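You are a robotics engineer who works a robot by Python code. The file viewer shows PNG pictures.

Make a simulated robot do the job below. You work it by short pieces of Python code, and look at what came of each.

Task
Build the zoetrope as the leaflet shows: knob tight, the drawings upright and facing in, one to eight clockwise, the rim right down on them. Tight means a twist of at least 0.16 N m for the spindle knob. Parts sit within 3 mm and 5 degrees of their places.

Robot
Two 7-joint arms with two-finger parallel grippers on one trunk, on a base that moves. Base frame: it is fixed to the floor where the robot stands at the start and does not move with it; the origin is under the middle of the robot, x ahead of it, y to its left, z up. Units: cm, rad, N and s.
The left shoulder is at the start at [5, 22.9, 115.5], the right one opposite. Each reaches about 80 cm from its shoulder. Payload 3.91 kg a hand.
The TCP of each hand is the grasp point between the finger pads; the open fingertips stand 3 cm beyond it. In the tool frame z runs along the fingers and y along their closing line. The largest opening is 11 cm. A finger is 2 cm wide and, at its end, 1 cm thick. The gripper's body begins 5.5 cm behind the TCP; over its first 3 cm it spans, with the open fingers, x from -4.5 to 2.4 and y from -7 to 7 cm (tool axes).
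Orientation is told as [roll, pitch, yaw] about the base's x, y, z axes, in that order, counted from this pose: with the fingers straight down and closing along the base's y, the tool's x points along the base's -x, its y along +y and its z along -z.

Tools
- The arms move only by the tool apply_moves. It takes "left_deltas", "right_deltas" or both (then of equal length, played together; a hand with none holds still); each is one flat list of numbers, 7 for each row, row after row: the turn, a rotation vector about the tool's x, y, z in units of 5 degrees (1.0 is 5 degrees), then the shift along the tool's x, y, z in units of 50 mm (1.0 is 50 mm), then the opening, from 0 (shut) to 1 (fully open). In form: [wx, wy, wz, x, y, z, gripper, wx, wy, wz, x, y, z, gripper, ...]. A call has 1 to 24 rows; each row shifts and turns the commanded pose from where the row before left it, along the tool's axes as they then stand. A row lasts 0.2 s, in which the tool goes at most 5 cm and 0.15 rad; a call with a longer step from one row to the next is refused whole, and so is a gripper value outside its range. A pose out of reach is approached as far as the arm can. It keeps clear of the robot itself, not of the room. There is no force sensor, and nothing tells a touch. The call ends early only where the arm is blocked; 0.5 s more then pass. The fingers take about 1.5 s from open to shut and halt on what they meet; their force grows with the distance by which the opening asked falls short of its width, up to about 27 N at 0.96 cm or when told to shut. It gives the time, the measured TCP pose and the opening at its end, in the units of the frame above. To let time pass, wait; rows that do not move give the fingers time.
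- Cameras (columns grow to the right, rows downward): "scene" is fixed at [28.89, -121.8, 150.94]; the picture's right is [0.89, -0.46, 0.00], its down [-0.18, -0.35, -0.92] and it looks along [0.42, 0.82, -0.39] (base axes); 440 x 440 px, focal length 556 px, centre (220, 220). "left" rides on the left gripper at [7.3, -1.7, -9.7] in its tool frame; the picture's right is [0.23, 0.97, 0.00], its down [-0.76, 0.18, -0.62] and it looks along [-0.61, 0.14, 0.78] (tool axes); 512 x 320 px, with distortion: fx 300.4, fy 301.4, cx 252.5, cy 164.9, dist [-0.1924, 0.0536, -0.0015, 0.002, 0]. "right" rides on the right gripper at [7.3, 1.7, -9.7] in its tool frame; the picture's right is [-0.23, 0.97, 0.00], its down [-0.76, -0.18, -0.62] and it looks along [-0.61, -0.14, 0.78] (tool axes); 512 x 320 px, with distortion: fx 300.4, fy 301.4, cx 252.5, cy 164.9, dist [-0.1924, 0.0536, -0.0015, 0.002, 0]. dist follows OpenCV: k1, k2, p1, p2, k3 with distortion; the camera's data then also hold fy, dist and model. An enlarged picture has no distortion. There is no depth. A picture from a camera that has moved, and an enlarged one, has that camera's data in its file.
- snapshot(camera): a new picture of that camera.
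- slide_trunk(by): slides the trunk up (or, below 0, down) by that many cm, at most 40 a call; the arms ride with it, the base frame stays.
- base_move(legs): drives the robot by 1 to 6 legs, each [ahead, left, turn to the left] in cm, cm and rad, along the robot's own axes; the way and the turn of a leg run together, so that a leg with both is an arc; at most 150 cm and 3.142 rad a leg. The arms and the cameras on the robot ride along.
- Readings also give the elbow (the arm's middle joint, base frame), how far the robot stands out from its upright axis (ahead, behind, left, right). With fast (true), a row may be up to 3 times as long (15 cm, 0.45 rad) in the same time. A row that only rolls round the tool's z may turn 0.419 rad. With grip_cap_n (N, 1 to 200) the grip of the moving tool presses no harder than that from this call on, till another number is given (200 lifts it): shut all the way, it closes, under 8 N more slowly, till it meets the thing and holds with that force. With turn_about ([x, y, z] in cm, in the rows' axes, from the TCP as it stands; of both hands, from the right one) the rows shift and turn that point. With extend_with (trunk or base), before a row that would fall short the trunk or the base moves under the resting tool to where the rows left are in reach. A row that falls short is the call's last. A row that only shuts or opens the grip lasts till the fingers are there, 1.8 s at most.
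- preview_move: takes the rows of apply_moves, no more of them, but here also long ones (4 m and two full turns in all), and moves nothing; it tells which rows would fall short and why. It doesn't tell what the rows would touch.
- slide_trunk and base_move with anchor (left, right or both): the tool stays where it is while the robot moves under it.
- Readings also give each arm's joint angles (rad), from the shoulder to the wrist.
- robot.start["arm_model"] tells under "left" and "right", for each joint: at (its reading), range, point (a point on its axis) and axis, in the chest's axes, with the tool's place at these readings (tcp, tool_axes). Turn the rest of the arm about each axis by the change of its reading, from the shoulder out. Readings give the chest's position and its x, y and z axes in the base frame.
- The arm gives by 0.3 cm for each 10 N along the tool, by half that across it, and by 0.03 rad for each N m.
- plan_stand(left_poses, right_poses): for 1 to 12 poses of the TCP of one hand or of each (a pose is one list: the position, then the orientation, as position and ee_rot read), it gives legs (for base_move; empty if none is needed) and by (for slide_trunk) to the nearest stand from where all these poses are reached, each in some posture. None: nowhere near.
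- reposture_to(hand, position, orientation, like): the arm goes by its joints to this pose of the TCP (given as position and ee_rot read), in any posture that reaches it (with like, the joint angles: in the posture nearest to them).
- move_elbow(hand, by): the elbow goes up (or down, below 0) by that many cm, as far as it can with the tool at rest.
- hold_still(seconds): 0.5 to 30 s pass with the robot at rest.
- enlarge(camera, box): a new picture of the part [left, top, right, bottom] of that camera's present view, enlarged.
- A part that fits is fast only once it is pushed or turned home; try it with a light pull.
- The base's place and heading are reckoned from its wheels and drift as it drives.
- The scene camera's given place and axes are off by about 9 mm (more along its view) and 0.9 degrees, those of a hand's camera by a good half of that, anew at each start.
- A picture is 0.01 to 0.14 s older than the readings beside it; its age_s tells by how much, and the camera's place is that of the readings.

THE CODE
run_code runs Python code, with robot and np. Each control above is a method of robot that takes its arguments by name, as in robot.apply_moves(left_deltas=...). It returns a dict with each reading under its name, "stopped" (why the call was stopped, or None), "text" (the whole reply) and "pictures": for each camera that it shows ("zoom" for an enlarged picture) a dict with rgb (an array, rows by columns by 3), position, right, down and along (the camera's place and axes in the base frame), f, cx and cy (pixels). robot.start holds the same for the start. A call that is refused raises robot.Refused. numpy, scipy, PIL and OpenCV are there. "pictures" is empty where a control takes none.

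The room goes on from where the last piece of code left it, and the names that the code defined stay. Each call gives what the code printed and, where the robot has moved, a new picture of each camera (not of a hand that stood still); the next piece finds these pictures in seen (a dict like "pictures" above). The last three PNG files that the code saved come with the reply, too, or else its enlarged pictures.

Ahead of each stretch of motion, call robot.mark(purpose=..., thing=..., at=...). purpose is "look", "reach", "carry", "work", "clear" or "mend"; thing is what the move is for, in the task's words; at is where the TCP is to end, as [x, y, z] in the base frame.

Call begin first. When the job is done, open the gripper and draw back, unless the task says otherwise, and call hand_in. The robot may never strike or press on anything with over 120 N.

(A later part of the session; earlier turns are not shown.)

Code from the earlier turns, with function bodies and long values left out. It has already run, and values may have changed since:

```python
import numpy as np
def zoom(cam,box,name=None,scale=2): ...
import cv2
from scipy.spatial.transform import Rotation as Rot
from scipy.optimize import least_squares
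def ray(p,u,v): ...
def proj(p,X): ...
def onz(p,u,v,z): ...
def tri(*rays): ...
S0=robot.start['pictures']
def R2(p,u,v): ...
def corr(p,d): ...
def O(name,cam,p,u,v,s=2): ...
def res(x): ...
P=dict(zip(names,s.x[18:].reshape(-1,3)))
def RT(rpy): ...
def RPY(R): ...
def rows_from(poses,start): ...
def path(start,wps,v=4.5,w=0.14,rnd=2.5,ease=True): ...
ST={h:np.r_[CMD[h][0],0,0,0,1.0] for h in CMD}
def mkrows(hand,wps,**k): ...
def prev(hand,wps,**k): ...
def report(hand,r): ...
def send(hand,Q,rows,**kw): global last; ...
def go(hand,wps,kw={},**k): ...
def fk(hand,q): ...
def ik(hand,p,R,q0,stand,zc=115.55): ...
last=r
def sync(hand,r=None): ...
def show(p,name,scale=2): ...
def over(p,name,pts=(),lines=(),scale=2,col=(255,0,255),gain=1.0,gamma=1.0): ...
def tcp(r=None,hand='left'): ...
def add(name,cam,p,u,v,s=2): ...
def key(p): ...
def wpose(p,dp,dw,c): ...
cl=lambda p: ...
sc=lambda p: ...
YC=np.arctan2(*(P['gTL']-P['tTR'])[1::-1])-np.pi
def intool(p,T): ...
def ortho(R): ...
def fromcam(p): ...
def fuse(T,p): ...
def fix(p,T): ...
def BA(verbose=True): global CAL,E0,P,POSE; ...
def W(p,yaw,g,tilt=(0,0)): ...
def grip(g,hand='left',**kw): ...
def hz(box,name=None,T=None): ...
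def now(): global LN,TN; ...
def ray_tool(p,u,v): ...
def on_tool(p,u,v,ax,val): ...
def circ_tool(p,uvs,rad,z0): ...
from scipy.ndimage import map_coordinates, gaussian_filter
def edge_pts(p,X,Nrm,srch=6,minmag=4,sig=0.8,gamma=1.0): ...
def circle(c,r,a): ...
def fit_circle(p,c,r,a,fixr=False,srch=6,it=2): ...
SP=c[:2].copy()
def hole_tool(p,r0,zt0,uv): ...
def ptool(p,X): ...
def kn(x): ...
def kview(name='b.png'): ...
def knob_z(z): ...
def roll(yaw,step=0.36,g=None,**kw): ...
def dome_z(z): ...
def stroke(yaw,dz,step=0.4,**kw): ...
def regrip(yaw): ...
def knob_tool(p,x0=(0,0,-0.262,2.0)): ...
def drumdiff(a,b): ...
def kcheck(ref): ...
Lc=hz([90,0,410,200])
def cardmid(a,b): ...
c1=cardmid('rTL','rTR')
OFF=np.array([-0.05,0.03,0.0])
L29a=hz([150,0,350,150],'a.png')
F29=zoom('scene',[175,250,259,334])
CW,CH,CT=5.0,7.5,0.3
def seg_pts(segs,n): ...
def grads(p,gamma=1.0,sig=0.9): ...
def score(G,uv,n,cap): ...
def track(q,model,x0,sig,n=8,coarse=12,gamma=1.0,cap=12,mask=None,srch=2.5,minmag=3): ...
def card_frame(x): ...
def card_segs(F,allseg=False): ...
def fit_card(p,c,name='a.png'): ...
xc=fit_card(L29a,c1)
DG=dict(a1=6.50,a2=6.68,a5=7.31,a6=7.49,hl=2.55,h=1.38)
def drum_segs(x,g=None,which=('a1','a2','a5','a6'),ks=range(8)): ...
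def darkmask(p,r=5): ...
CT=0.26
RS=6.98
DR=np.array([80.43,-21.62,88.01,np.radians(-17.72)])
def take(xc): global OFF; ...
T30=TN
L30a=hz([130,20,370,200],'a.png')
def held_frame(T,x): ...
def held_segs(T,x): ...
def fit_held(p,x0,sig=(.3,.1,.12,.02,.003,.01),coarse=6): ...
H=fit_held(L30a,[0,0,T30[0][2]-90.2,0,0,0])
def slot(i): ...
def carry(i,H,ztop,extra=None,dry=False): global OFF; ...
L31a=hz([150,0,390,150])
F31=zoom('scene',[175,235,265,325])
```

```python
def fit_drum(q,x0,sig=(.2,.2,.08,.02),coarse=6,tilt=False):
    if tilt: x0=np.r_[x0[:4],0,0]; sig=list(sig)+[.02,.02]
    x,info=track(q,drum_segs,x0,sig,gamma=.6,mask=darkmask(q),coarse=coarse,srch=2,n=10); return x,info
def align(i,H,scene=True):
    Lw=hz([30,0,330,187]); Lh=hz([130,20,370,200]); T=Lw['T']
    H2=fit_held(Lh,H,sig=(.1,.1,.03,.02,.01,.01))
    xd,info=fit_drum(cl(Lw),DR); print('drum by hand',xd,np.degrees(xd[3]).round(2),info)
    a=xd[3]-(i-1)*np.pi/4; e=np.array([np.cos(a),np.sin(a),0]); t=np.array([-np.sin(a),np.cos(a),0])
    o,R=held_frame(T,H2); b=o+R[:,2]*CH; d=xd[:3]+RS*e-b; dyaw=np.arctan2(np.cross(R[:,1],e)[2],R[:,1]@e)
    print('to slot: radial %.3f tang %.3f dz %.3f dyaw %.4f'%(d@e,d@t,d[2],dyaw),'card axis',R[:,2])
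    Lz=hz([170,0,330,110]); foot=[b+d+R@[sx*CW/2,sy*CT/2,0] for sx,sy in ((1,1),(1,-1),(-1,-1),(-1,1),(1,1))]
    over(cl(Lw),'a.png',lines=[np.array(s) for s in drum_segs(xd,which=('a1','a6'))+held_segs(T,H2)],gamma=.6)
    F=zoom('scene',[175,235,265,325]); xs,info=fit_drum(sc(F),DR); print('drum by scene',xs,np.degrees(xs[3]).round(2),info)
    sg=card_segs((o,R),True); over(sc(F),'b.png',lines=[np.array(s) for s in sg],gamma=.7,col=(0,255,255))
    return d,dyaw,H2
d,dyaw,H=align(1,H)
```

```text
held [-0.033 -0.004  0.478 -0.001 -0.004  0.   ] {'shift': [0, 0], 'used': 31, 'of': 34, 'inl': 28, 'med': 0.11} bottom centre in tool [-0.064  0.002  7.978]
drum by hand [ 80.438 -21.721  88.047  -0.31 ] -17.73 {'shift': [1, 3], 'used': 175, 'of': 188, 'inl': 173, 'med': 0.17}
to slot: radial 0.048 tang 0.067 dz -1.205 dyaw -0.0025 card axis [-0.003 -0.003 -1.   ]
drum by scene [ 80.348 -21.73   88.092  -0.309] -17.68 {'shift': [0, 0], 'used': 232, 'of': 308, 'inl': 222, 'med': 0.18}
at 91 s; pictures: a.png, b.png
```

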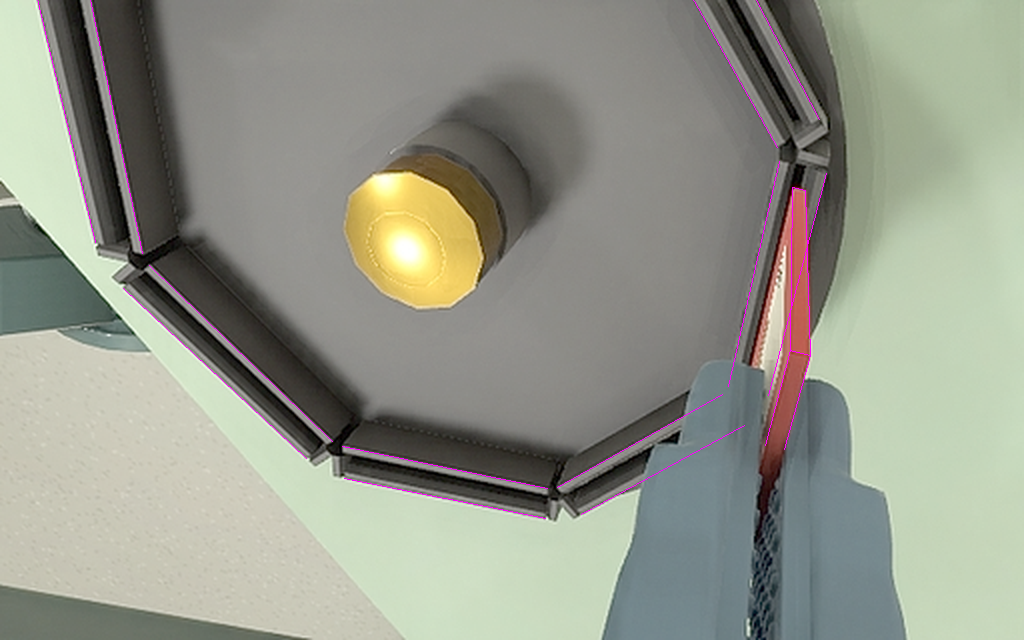

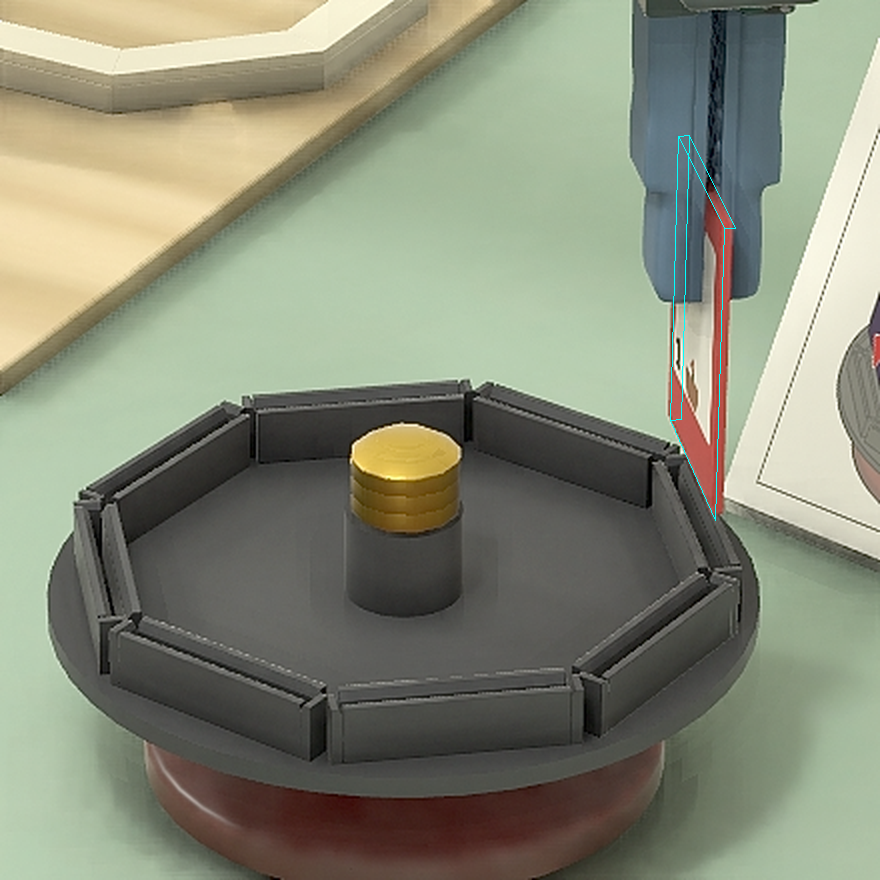

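```python
def insert(d,dyaw,press=0.15):
    c=ST['left'].copy(); yw=c[5]+dyaw
    go('left',[(c[:3]+[d[0],d[1],d[2]+0.45],[0,0,yw],0),(c[:3]+[d[0],d[1],d[2]-DG['h']-press],[0,0,yw],0)],v=0.7,rnd=0)
def seated(i,H):
    now(); Lw=hz([30,0,330,187]); Lh=hz([130,20,370,200]); T=Lw['T']
    q=cl(Lh); o,R=held_frame(T,H)
    x,info=track(q,lambda x:held_segs(T,x)[:5],H,(.03,.1,.15,.02,.01,.01),n=[5,5,8,8,4],coarse=5); print('held',x,info)
    xd,info=fit_drum(cl(Lw),DR,tilt=True); print('drum by hand',xd,np.degrees(xd[3]).round(2),info)
    a=xd[3]-(i-1)*np.pi/4; Rt=Rot.from_rotvec([xd[4],xd[5],0]).as_matrix(); e=Rt@np.array([np.cos(a),np.sin(a),0]); t=Rt@np.array([-np.sin(a),np.cos(a),0])
    o,R=held_frame(T,x); d=o+R[:,2]*CH-xd[:3]-RS*e; print('card foot in slot: radial %.3f tang %.3f depth %.3f'%(d@e,d@t,-d[2]))
    over(cl(Lw),'a.png',gamma=.6)
    F=zoom('scene',[175,235,265,325]); xs,info=fit_drum(sc(F),DR,sig=(.05,.05,.08,.02),tilt=True); print('drum by scene',xs,np.degrees(xs[3]).round(2),info); over(F,'b.png',gamma=.7)
    return F
insert(d,dyaw); F32=seated(1,H)
```

```text
t 92.6 stop None pos [ 87.11 -23.66  94.35] rot [-0.002  0.001 -1.877] err [-0.026  0.019  0.077] [0.002 0.002 0.006] grip 0.18 q [ 1.48   0.286 -1.459  1.066  1.454 -1.606 -0.808] chest [28.61, -16.57, 115.1]
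fused [ 87.071 -23.712  94.36 ] [-0.002  0.001 -1.877] fused-cmd [-0.065 -0.033  0.088]
held [-0.03  -0.013  0.468 -0.003 -0.003  0.002] {'shift': [0, 0], 'used': 26, 'of': 30, 'inl': 24, 'med': 0.11}
drum by hand [ 80.439 -21.718  87.958  -0.307   0.003   0.008] -17.57 {'shift': [1, 1], 'used': 146, 'of': 151, 'inl': 144, 'med': 0.17}
card foot in slot: radial -0.046 tang 0.059 depth 1.506
drum by scene [ 80.385 -21.646  88.041  -0.307  -0.001   0.006] -17.59 {'shift': [-1, 0], 'used': 218, 'of': 293, 'inl': 214, 'med': 0.14}
at 93 s; pictures: scene, left, a.png, b.png
```

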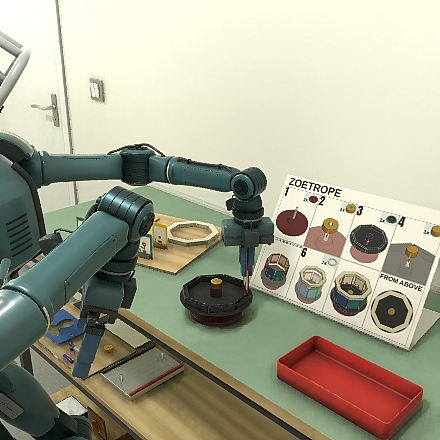

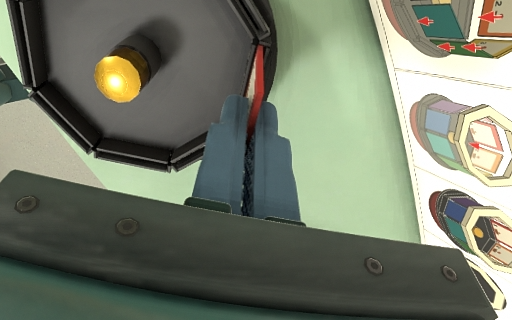

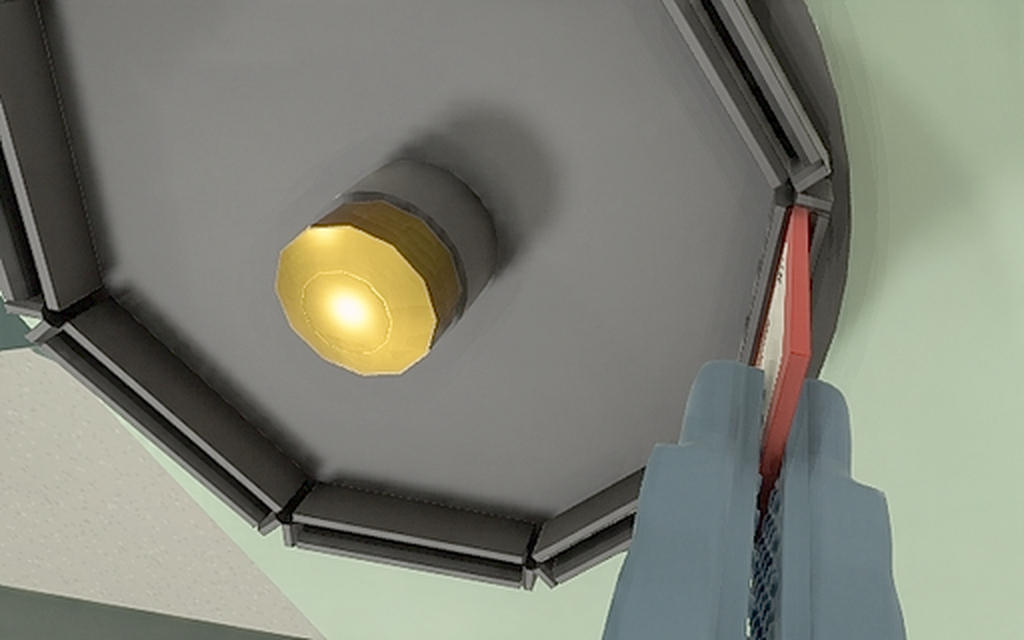

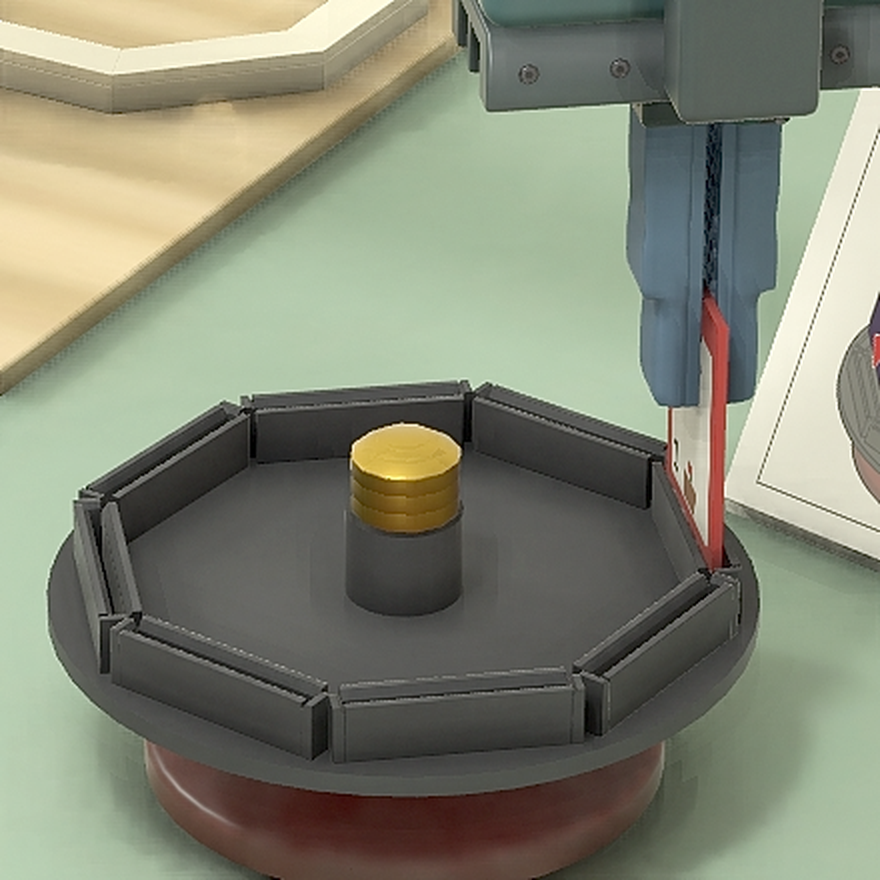

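```python
for q,ks,x0 in ((sc(F29),[1,2,3],[80.416,-21.608,88.017,-0.309]),(cl(Lc),[0,7,6,1,5],[80.445,-21.67,88.006,-0.31])):
    def mod(x): return drum_segs([x0[0],x0[1],x0[2]-x[0],x0[3]],which=('a1',),ks=ks)
    print(track(q,mod,[1.45],[.3],gamma=.5,coarse=0,srch=3,minmag=1.5,mask=darkmask(q),n=14))
q=sc(F29)
def mod(x): return drum_segs([80.416,-21.608,88.017-x[0],-0.309],which=('a6',),ks=[5,6,7])
print(track(q,mod,[1.45],[.3],gamma=.5,coarse=0,srch=3,minmag=1.0,n=14))
q=sc(F32); sp,yw,a=slot(1)
x,info=track(q,lambda x:[card_segs(card_frame(x))[k] for k in (2,3,4)]+[(card_segs(card_frame(x))[k][0],card_segs(card_frame(x))[k][0]*.75+.25*card_segs(card_frame(x))[k][1]) for k in (0,1)],[sp[0],sp[1],94.0,yw,0,0],[.03,.03,.2,.005,.01,.005],coarse=4,n=6); print(x,info)
over(q,'a.png',lines=[np.array(s) for s in card_segs(card_frame(x))],col=(0,255,255),gamma=.7)
```

```text
(array([1.419]), {'shift': [0.0, 0.0], 'used': 33, 'of': 33, 'inl': 33, 'med': 0.17})
(array([1.43]), {'shift': [0.0, 0.0], 'used': 45, 'of': 56, 'inl': 42, 'med': 0.35})
(array([1.438]), {'shift': [0.0, 0.0], 'used': 42, 'of': 42, 'inl': 42, 'med': 0.24})
[ 87.096 -23.957  93.967  -1.881   0.002   0.   ] {'shift': [4, 4], 'used': 14, 'of': 30, 'inl': 10, 'med': 0.36}
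at 93 s; pictures: a.png
```

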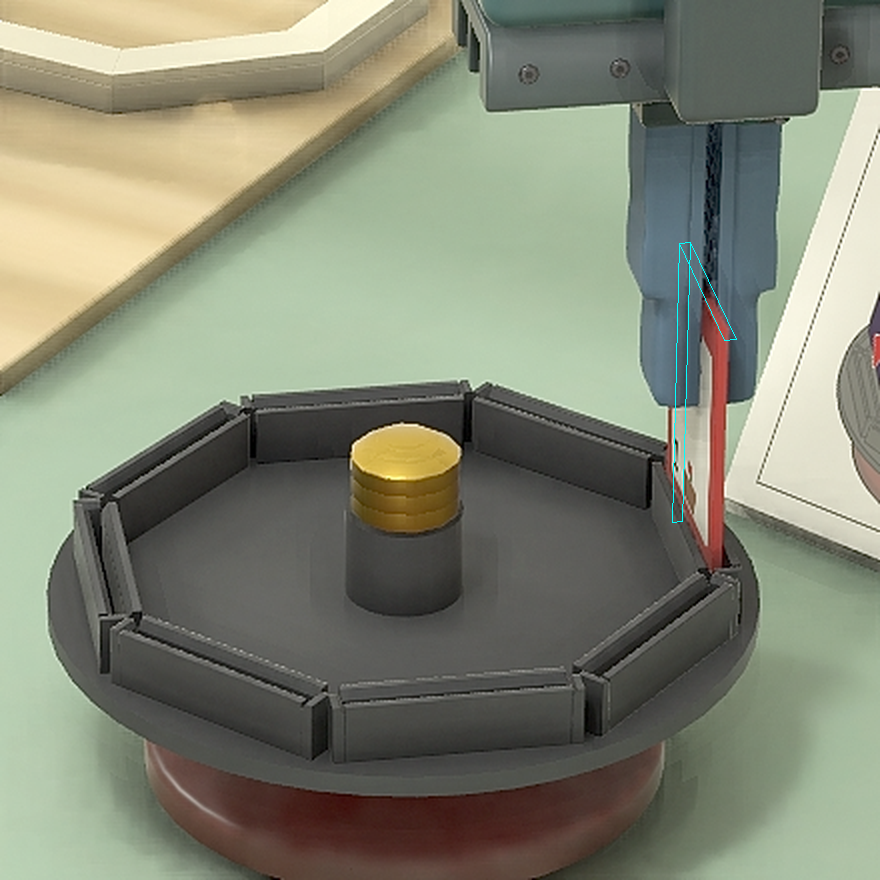

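```python
DG['h']=1.43
ur=np.array([np.cos(YC+np.pi),np.sin(YC+np.pi),0]); un=np.array([np.cos(YC+np.pi/2),np.sin(YC+np.pi/2),0])
CARD={1:c1,2:P['oTR']+2.5*ur+.13*un,3:cardmid('yTL','yTR'),4:cardmid('gTL','gTR'),5:cardmid('tTL','tTR'),6:cardmid('bTL','bTR'),7:cardmid('pTL','pTR'),8:cardmid('kTL','kTR')}
COL={1:'red',2:'orange',3:'yellow',4:'green',5:'teal',6:'blue',7:'purple',8:'pink'}
for k,v in CARD.items(): print(k,v)
def leave_to(i):
    global OFF
    c=ST['left'].copy(); t=CARD[i]; OFF=np.array([-0.04,0.05,0.03])
    m=c[:2]+(t[:2]-c[:2])*0.5
    wp=[(np.r_[c[:2],100.3],[0,0,c[5]],0.17),W([*m,100.5],(c[5]+YC)/2,0.22),W([t[0],t[1],99],YC,0.26),W([t[0],t[1],96],YC,0.26)]
    r=prev('left',wp,rnd=2.0)
    if 'every row' not in r['text']: return None
    robot.mark(purpose='clear',thing='card %d'%(i-1),at=[float(c[0]),float(c[1]),100.3])
    grip(0.17)
    robot.mark(purpose='reach',thing='card %d (%s)'%(i,COL[i]),at=[float(t[0]),float(t[1]),90.8])
    go('left',wp,rnd=2.0); now()
    p=hz([150,0,350,150]); x=fit_card(p,t)
    F=zoom('scene',[175,235,265,325]); xs,info=fit_drum(sc(F),DR,sig=(.05,.05,.08,.02),tilt=True); print('drum by scene',xs,np.degrees(xs[3]).round(2),info); over(F,'b.png',gamma=.7)
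    return x,xs
xc,xs=leave_to(2)
```

```text
1 [73.354 27.78  90.243]
2 [71.127 17.619 90.254]
3 [81.368 15.819 90.253]
4 [63.129 29.539 90.238]
5 [75.169 11.687 90.245]
6 [77.327 21.798 90.242]
7 [67.2   23.634 90.234]
8 [69.339 33.732 90.234]
14 rows: every row is in reach
t 93.2 stop None pos [ 87.08 -23.58  94.14] rot [-0.002  0.003 -1.883] err [-0.056  0.099 -0.133] [ 0.003  0.001 -0.   ] grip 1.91 q [ 1.478  0.286 -1.459  1.068  1.452 -1.604 -0.812] chest [28.6, -16.56, 115.1]
t 96.4 stop None pos [71.07 17.73 96.01] rot [-0.002 -0.004 -0.976] err [-0.097  0.161  0.04 ] [-0.004 -0.001 -0.003] grip 2.81 q [ 1.365  1.744 -1.391  2.094  1.593 -1.529 -0.325] chest [28.68, -16.42, 115.03]
fused [71.025 17.715 96.019] [-0.003 -0.004 -0.975] fused-cmd [-0.142  0.145  0.049]
card [71.044 17.499 90.234 -0.98  -0.003 -0.   ] {'shift': [-4, 1], 'used': 32, 'of': 37, 'inl': 27, 'med': 0.28}
drum by scene [ 80.387 -21.642  88.029  -0.305  -0.      0.001] -17.48 {'shift': [-1, 0], 'used': 222, 'of': 294, 'inl': 217, 'med': 0.14}
at 96 s; pictures: scene, left, a.png, b.png
```

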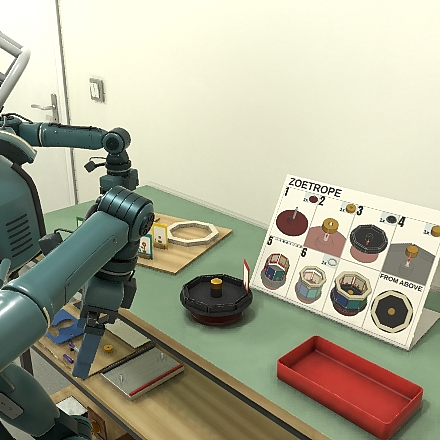

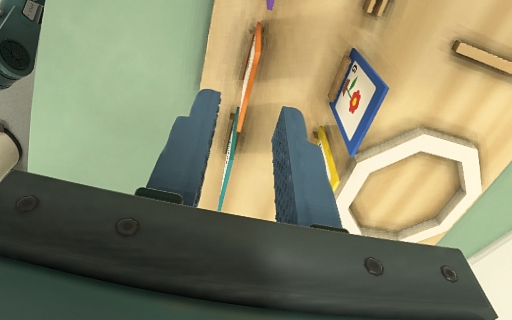

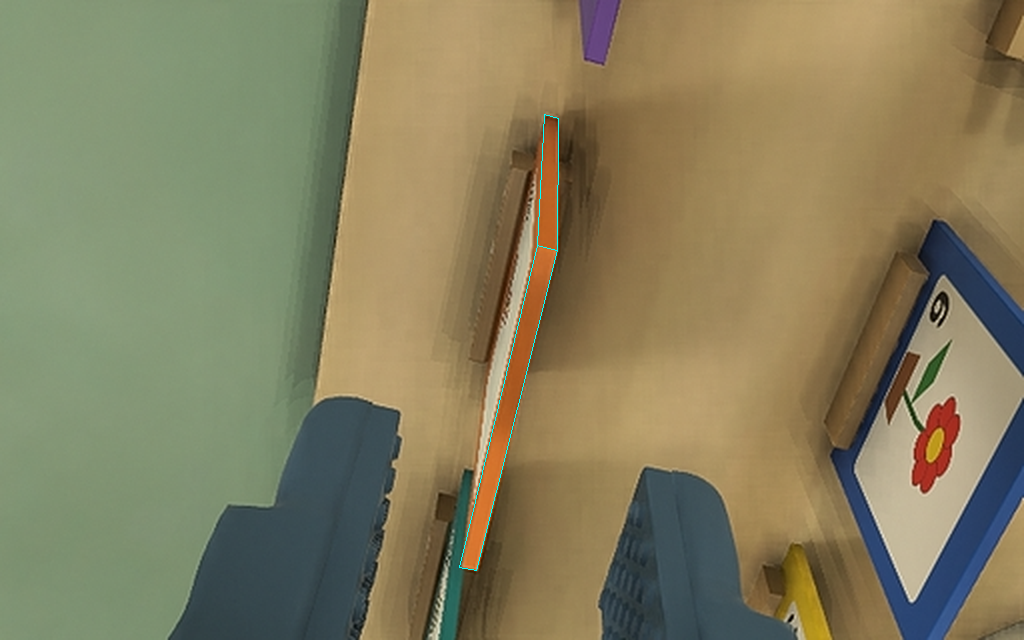

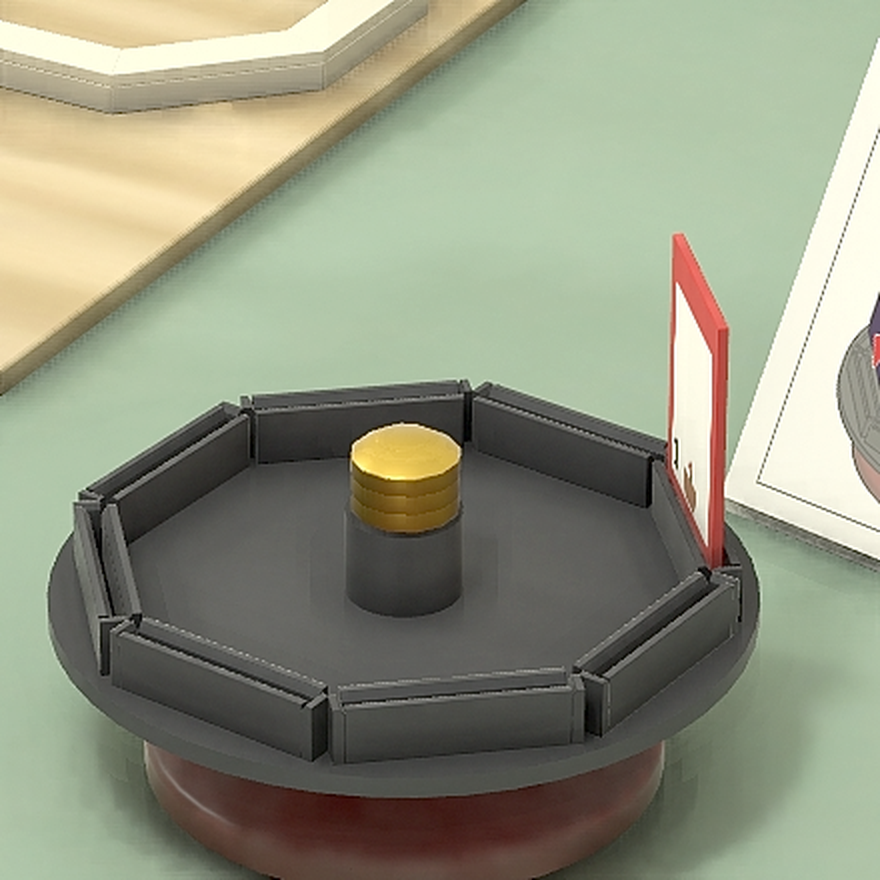

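```python
def go2(parts,dry=False):
    s=ST['left'].copy(); Qs=[]; cur=s
    for wps,k in parts:
        Q=path((cur[:3],cur[3:6],cur[6]),wps,**k); Qs.append(Q); cur=Q[-1]
    Q=np.concatenate(Qs); start=(s[:3],RT(s[3:6]),s[6]); poses=[(q[:3],RT(q[3:6]),q[6]) for q in Q]
    idx=np.unique(np.linspace(0,len(Q)-1,min(24,len(Q))).round().astype(int))
    r=robot.preview_move(left_deltas=[float(x) for row in rows_from([poses[j] for j in idx],start) for x in row]); print(len(Q),'rows:',r['text'])
    if dry or 'every row is in reach' not in r['text']: return False
    rows=rows_from(poses,start)
    if len(rows)>24 and len(Qs[0])<=24 and len(parts)==2:
        n=len(Qs[0]); r=send('left',Q[:n],rows[:n])
        if not r['stopped']: r=send('left',Q[n:],rows[n:])
    else: r=send('left',Q,rows)
    return not r['stopped']
def carry(i,H,dry=False):
    global OFF
    c=ST['left'].copy(); sp,yw,a=slot(i); OFF=np.array([0.0,-0.02,0.12])
    t=sp-(RT([0,0,yw])@[H[0],0,0])[:2]; zh=DR[2]+1.1+CH+H[2]
    m=c[:2]+(t-c[:2])*0.5
    p1=[(np.r_[c[:2],101.3],[0,0,c[5]],0),W([*m,104.5],c[5]+(yw-c[5])*0.5,0),W([*t,103.5],yw,0)]
    robot.mark(purpose='carry',thing='card %d (%s)'%(i,COL[i]),at=[float(t[0]),float(t[1]),float(zh-2.5)])
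    return go2([(p1,dict(rnd=2.0,w=0.145)),([W([*t,zh],yw,0)],dict(v=2.8))],dry)
def fetch(i,xc):
    global H
    take(xc); now(); p=hz([130,20,370,200]); H=fit_held(p,[0,0,0.5,0,0,0])
    over(cl(p),'c.png',lines=[np.array(s) for s in held_segs(p['T'],H)],col=(0,255,255))
    if not (0.05<last['left_grip_width']<0.4 and abs(H[0])<0.3): print('CHECK GRIP'); return None
    if not carry(i,H): return None
    now(); return align(i,H)
DR[3]=xs[3]
d,dyaw,H=fetch(2,xc)
```

```text
t 97.7 stop None pos [71.14 17.57 90.68] rot [-0.002 -0.003 -0.985] err [-0.046  0.216 -0.071] [-0.004 -0.    -0.005] grip 1.83 q [ 1.271  1.716 -1.482  2.082  1.51  -1.367 -0.314] chest [28.67, -16.42, 115.03]
t 98.7 stop None pos [71.15 17.57 90.68] rot [-0.002 -0.004 -0.982] err [-0.036  0.216 -0.071] [-0.004 -0.001 -0.002] grip 0.2 q [ 1.271  1.716 -1.482  2.082  1.508 -1.367 -0.314] chest [28.67, -16.42, 115.03]
fused [71.1   17.567 90.762] [-0.002 -0.003 -0.983] fused-cmd [-0.086  0.213  0.011]
held [ 0.07  -0.018  0.514 -0.004  0.    -0.003] {'shift': [0, -3], 'used': 25, 'of': 34, 'inl': 25, 'med': 0.07} bottom centre in tool [0.073 0.015 8.014]
20 rows: every row is in reach
t 103.1 stop None pos [ 83.61 -27.65  97.09] rot [ 0.003 -0.003 -2.659] err [0.017 0.172 0.086] [-0.004  0.001  0.002] grip 0.21 q [ 1.504  0.213 -1.426  1.122  1.457 -1.66  -1.464] chest [28.6, -16.55, 115.44]
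fused [ 83.529 -27.707  97.115] [ 0.002 -0.003 -2.659] fused-cmd [-0.065  0.116  0.111]
held [ 0.072 -0.024  0.511 -0.     0.004 -0.   ] {'shift': [0, 0], 'used': 22, 'of': 34, 'inl': 18, 'med': 0.1} bottom centre in tool [ 0.102 -0.022  8.011]
drum by hand [ 80.368 -21.719  87.965  -0.306] -17.56 {'shift': [3, 1], 'used': 153, 'of': 173, 'inl': 147, 'med': 0.18}
to slot: radial 0.217 tang -0.120 dz -1.138 dyaw -0.0042 card axis [ 0.002 -0.002 -1.   ]
drum by scene [ 80.39  -21.633  88.025  -0.307] -17.57 {'shift': [-1, 0], 'used': 195, 'of': 264, 'inl': 189, 'med': 0.14}
at 103 s; pictures: scene, left, c.png, a.png, b.png
```

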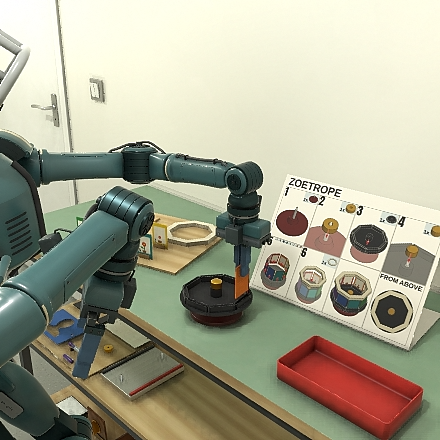

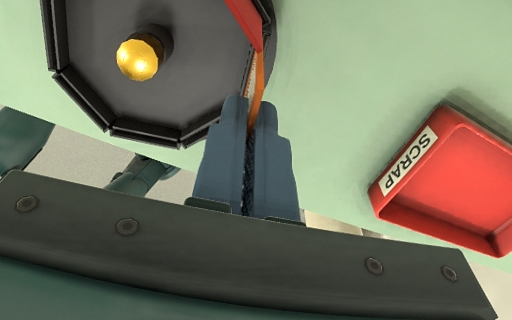

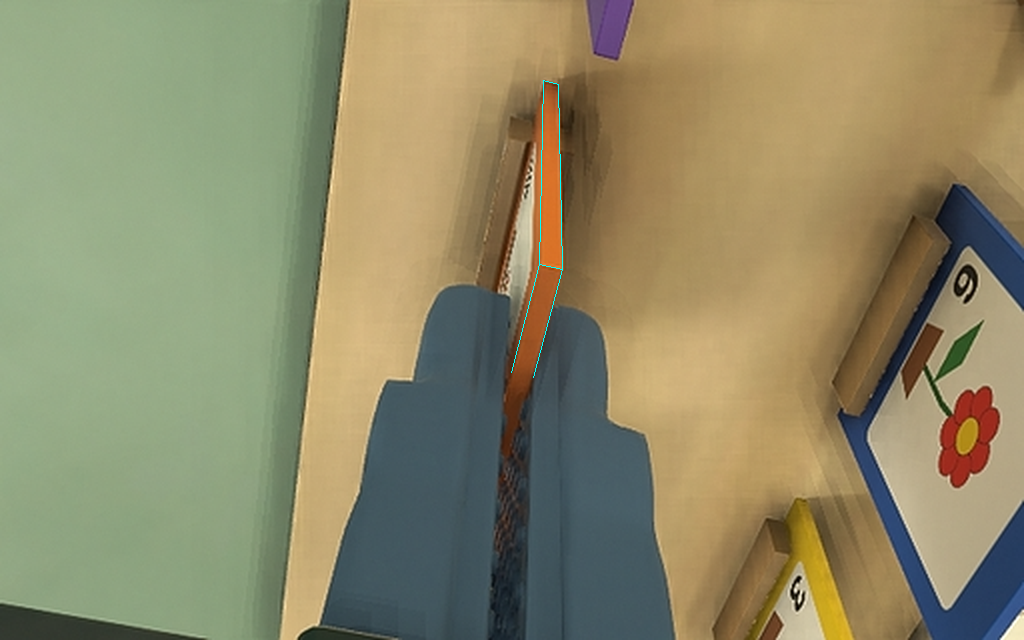

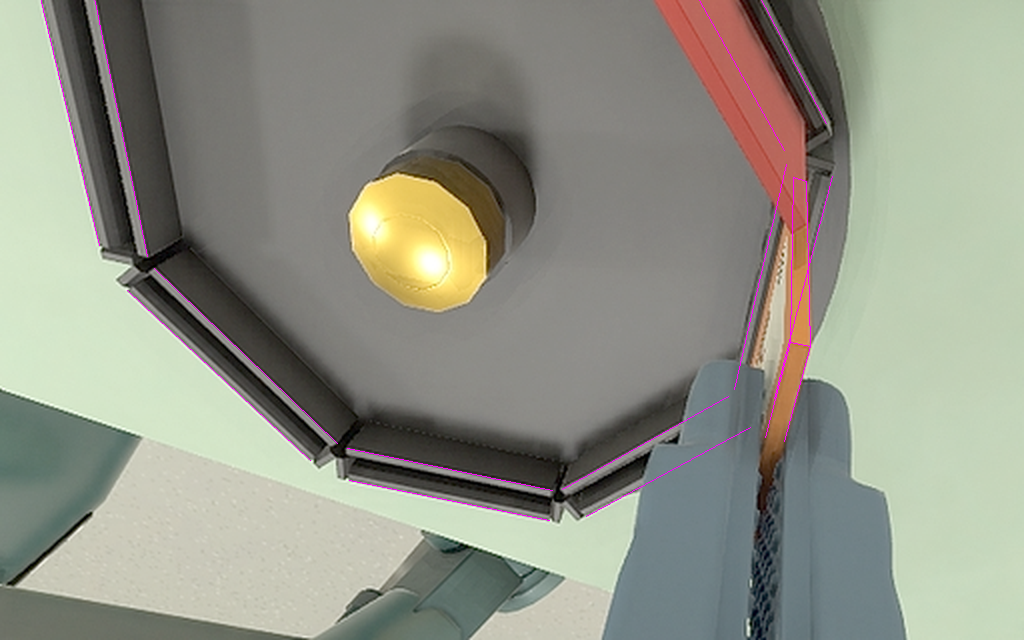

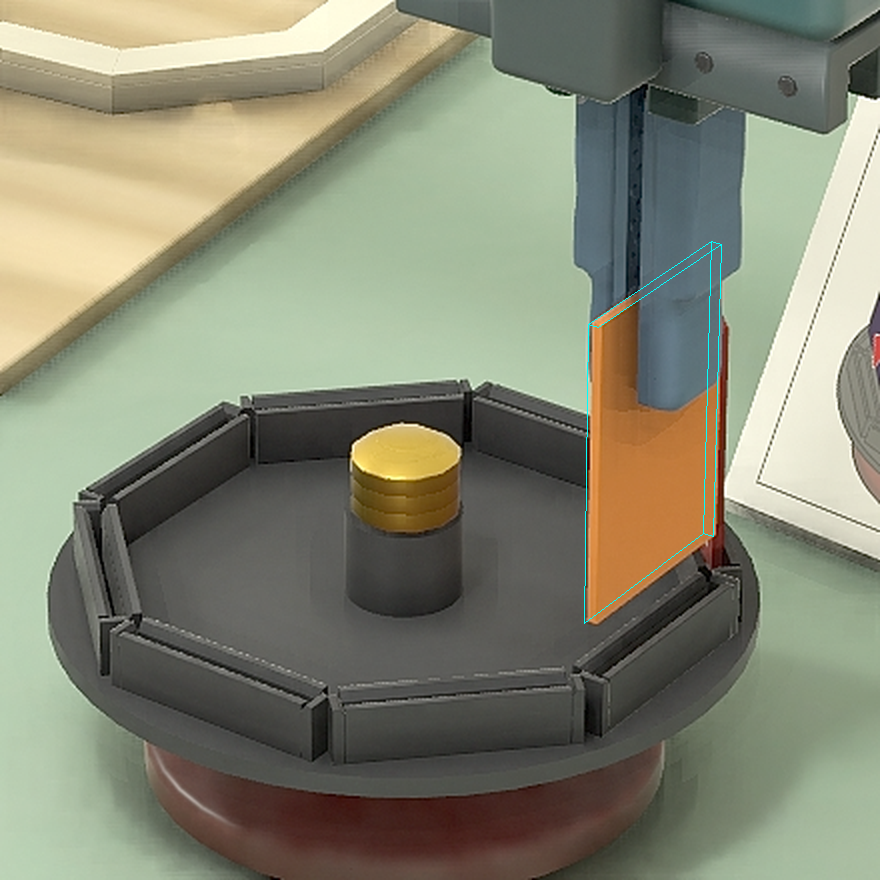

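```python
def fetch(i,xc):
    global H
    take(xc); now(); p=hz([130,20,370,200]); H=fit_held(p,[0,0,0.5,0,0,0])
    over(cl(p),'c.png',lines=[np.array(s) for s in held_segs(p['T'],H)],col=(0,255,255))
    H=np.array([H[0],-0.005,H[2],-0.001,H[4],0])
    if not (0.05<last['left_grip_width']<0.4 and abs(H[0])<0.3): print('CHECK GRIP'); return None
    if not carry(i,H): return None
    now(); return align(i,H)
def align(i,H):
    Lw=hz([30,0,330,187]); Lh=hz([130,20,370,200]); T=Lw['T']
    x,info=track(cl(Lh),lambda x:[held_segs(T,x)[k] for k in (0,1,4)],H,(.1,.1,.005,.001,.001,.003),n=5,coarse=3); print('top corner now',x[:3]-H[:3],info)
    xd,info=fit_drum(cl(Lw),DR); print('drum by hand',xd,np.degrees(xd[3]).round(2),info)
    a=xd[3]-(i-1)*np.pi/4; e=np.array([np.cos(a),np.sin(a),0]); t=np.array([-np.sin(a),np.cos(a),0])
    o,R=held_frame(T,H); b=o+R[:,2]*CH; d=xd[:3]+RS*e-b; dyaw=np.arctan2(np.cross(R[:,1],e)[2],R[:,1]@e)
    print('to slot: radial %.3f tang %.3f dz %.3f dyaw %.4f'%(d@e,d@t,d[2],dyaw),'card axis',R[:,2])
    over(cl(Lw),'a.png',lines=[np.array(s) for s in drum_segs(xd,which=('a1','a6'))+held_segs(T,H)],gamma=.6)
    F=zoom('scene',[175,235,265,325]); xs,info=fit_drum(sc(F),DR); print('drum by scene',xs,np.degrees(xs[3]).round(2),info)
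    over(sc(F),'b.png',lines=[np.array(s) for s in card_segs((o,R),True)],gamma=.7,col=(0,255,255))
    return d,dyaw,H
def seated(i,H):
    now(); Lw=hz([30,0,330,187]); Lh=hz([130,20,370,200]); T=Lw['T']
    x,info=track(cl(Lh),lambda x:[held_segs(T,x)[k] for k in (0,1,4)],H,(.005,.1,.15,.001,.001,.003),n=5,coarse=4); print('top corner now',x[:3]-H[:3],info)
    xd,info=fit_drum(cl(Lw),DR,tilt=True); print('drum by hand',xd,np.degrees(xd[3]).round(2),info)
    a=xd[3]-(i-1)*np.pi/4; Rt=Rot.from_rotvec([xd[4],xd[5],0]).as_matrix(); e=Rt@np.array([np.cos(a),np.sin(a),0]); t=Rt@np.array([-np.sin(a),np.cos(a),0])
    o,R=held_frame(T,x); d=o+R[:,2]*CH-xd[:3]-RS*e; print('card foot in slot: radial %.3f tang %.3f depth %.3f'%(d@e,d@t,-d[2]))
    over(cl(Lw),'c.png',gamma=.6)
    return -d[2],np.hypot(d@e,d@t)
H=np.array([0.07,-0.005,0.514,-0.001,0,0])
d,dyaw,H=align(2,H)
insert(d,dyaw,press=0.1); dep,lat=seated(2,H)
if dep>1.33 and lat<0.2: xc,xs=leave_to(3)
```

```text
top corner now [-0.004 -0.02  -0.   ] {'shift': [-1, 0], 'used': 13, 'of': 15, 'inl': 11, 'med': 0.06}
drum by hand [ 80.402 -21.727  88.     -0.306] -17.56 {'shift': [3, 2], 'used': 149, 'of': 174, 'inl': 149, 'med': 0.19}
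to slot: radial 0.214 tang -0.061 dz -1.100 dyaw -0.0037 card axis [-0.002 -0.004 -1.   ]
drum by scene [ 80.39  -21.633  88.025  -0.307] -17.56 {'shift': [-1, 0], 'used': 196, 'of': 264, 'inl': 189, 'med': 0.14}
t 104.6 stop None pos [ 83.56 -27.79  94.62] rot [ 0.001 -0.004 -2.668] err [-0.078  0.251  0.246] [-0.003  0.003 -0.003] grip 0.21 q [ 1.461  0.206 -1.438  1.108  1.429 -1.62  -1.478] chest [28.59, -16.54, 115.44]
fused [ 83.581 -27.916  94.57 ] [ 0.002 -0.004 -2.667] fused-cmd [-0.057  0.124  0.195]
top corner now [-0.    -0.02  -0.015] {'shift': [-1, 0], 'used': 12, 'of': 15, 'inl': 10, 'med': 0.13}
drum by hand [ 80.427 -21.724  87.996  -0.311   0.011   0.005] -17.82 {'shift': [2, 1], 'used': 127, 'of': 143, 'inl': 124, 'med': 0.16}
card foot in slot: radial -0.018 tang 0.018 depth 1.343
16 rows: every row is in reach
t 105.1 stop None pos [ 83.56 -27.88  94.29] rot [-0.001 -0.004 -2.668] err [-0.078  0.161 -0.084] [-0.001  0.004 -0.003] grip 1.9 q [ 1.459  0.206 -1.44   1.108  1.429 -1.618 -1.478] chest [28.59, -16.54, 115.43]
t 108.8 stop None pos [81.29 15.86 96.05] rot [-0.003  0.    -0.971] err [-0.118  0.091  0.08 ] [-0.002  0.002  0.002] grip 2.79 q [ 1.335  1.412 -1.316  1.717  1.541 -1.6   -0.374] chest [28.59, -16.54, 115.4]
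fused [81.317 15.792 96.078] [-0.004  0.    -0.97 ] fused-cmd [-0.091  0.023  0.108]
card [81.415 15.755 90.23  -0.982 -0.005 -0.001] {'shift': [0, 3], 'used': 32, 'of': 37, 'inl': 26, 'med': 0.29}
drum by scene [ 80.422 -21.644  88.024  -0.311  -0.001  -0.   ] -17.8 {'shift': [0, 0], 'used': 165, 'of': 226, 'inl': 161, 'med': 0.13}
at 109 s; pictures: scene, left, c.png, a.png, b.png
```

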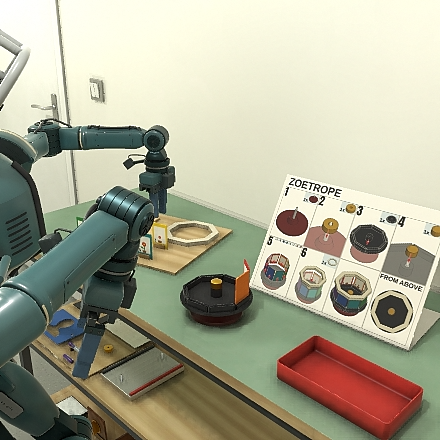

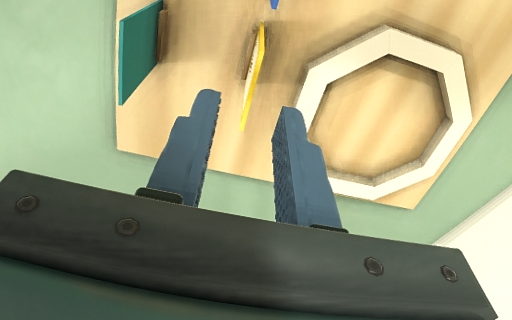

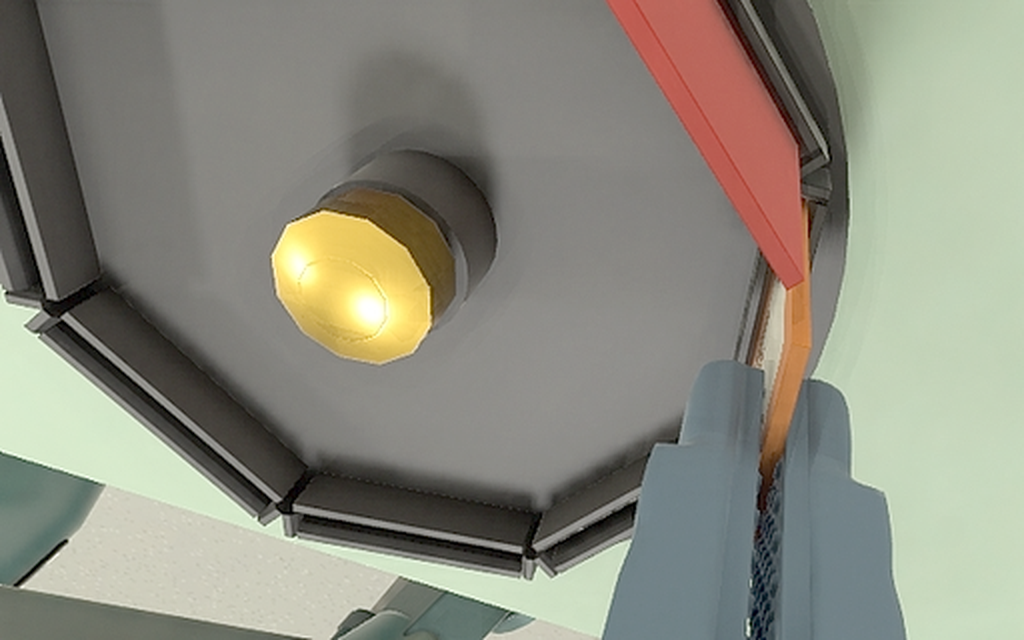

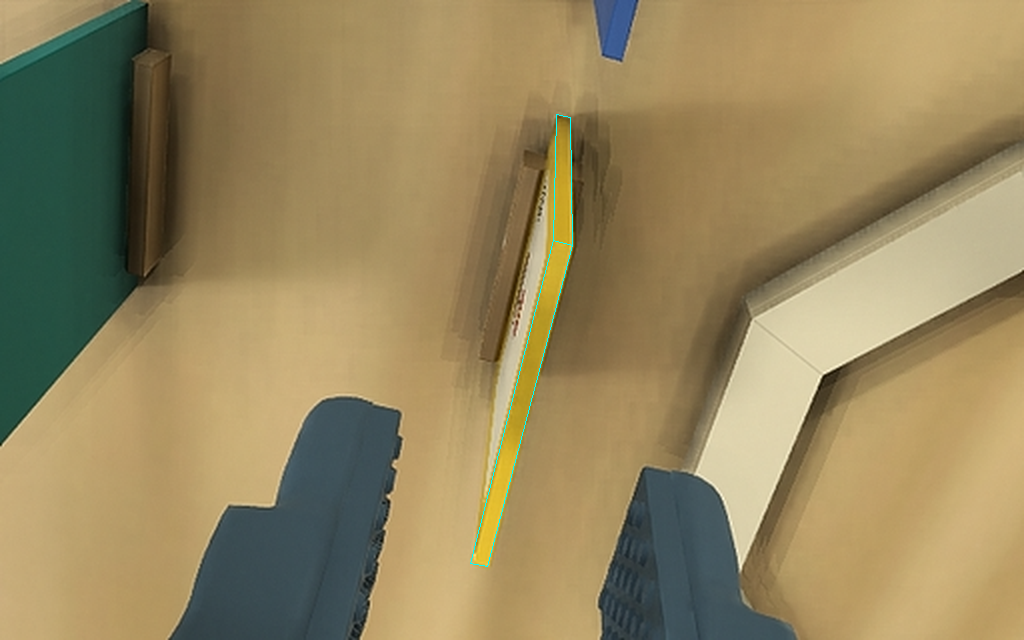

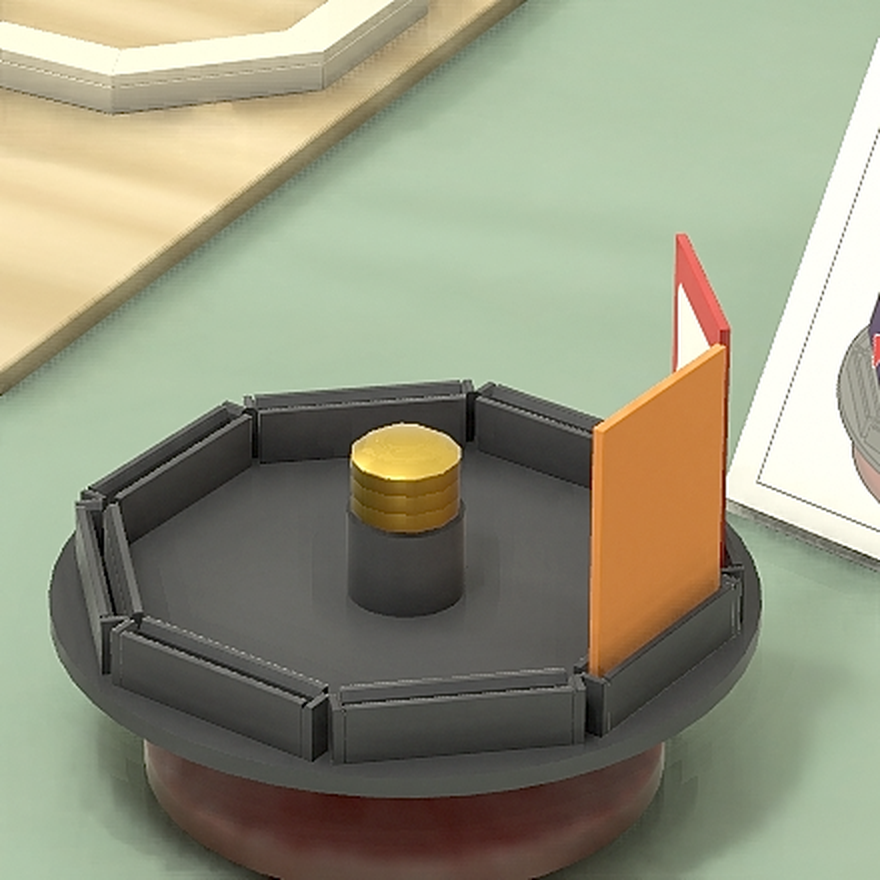

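```python
def ideal(xs,i):
    a=xs[3]-(i-1)*np.pi/4; return [xs[0]+RS*np.cos(a),xs[1]+RS*np.sin(a),xs[2]-DG['h']+CH,a-np.pi/2,0,0]
def tops(xs,n,name=None,F=None):
    F=F or zoom('scene',[175,235,265,325]); q=sc(F); L=[]
    for i in range(1,n+1):
        o,R=card_frame(ideal(xs,i)); C=lambda a,b,c:o+R@np.array([a*CW/2,b*CT/2,c*CH]); L.append(np.array([C(1,1,0),C(1,-1,0),C(-1,-1,0),C(-1,1,0),C(1,1,0)]))
    if name: over(q,name,lines=L,gamma=.8,col=(0,0,0))
tops(xs,2,'d.png')
DR[3]=xs[3]
d,dyaw,H=fetch(3,xc)
import shutil; shutil.copy('d.png','c.png')
```

```text
t 110.0 stop None pos [81.28 15.8  90.79] rot [-0.005  0.003 -0.978] err [-0.226  0.068  0.098] [-0.     0.006  0.004] grip 1.77 q [ 1.234  1.395 -1.361  1.693  1.503 -1.459 -0.389] chest [28.59, -16.54, 115.4]
t 111.0 stop None pos [81.36 15.87 90.84] rot [-0.004 -0.007 -0.98 ] err [-0.146  0.138  0.148] [-0.008 -0.001  0.002] grip 0.21 q [ 1.23   1.401 -1.36   1.696  1.503 -1.45  -0.391] chest [28.59, -16.55, 115.4]
fused [81.314 15.849 90.779] [-0.004 -0.006 -0.98 ] fused-cmd [-0.192  0.118  0.087]
held [-0.039 -0.006  0.573  0.001 -0.001 -0.002] {'shift': [-2, 0], 'used': 24, 'of': 34, 'inl': 24, 'med': 0.06} bottom centre in tool [-0.048 -0.01   8.073]
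25 rows: every row is in reach
t 115.7 stop None pos [ 78.4  -28.18 103.46] rot [0.    0.004 2.834] err [0.067 0.078 0.08 ] [-0.001 -0.004  0.003] grip 0.21 q [ 1.599  0.246 -1.375  1.339  1.548 -1.773 -2.059] chest [28.57, -16.37, 115.23]
t 116.8 stop None pos [ 78.27 -28.04  97.17] rot [0.    0.004 2.834] err [-0.063  0.218  0.107] [-0.001 -0.004  0.003] grip 0.21 q [ 1.491  0.262 -1.421  1.368  1.466 -1.679 -2.058] chest [28.58, -16.38, 115.23]
fused [ 78.23  -28.169  97.209] [0.001 0.004 2.835] fused-cmd [-0.104  0.089  0.146]
top corner now [-0.    -0.003  0.   ] {'shift': [0, 0], 'used': 12, 'of': 15, 'inl': 12, 'med': 0.07}
drum by hand [ 80.325 -21.72   87.991  -0.31 ] -17.74 {'shift': [4, 1], 'used': 154, 'of': 175, 'inl': 150, 'med': 0.15}
to slot: radial 0.188 tang 0.047 dz -1.144 dyaw -0.0033 card axis [ 0.002 -0.003 -1.   ]
drum by scene [ 80.463 -21.555  87.97   -0.31 ] -17.77 {'shift': [0, 0], 'used': 132, 'of': 178, 'inl': 130, 'med': 0.16}
at 117 s; pictures: scene, left, a.png, b.png, c.png
```

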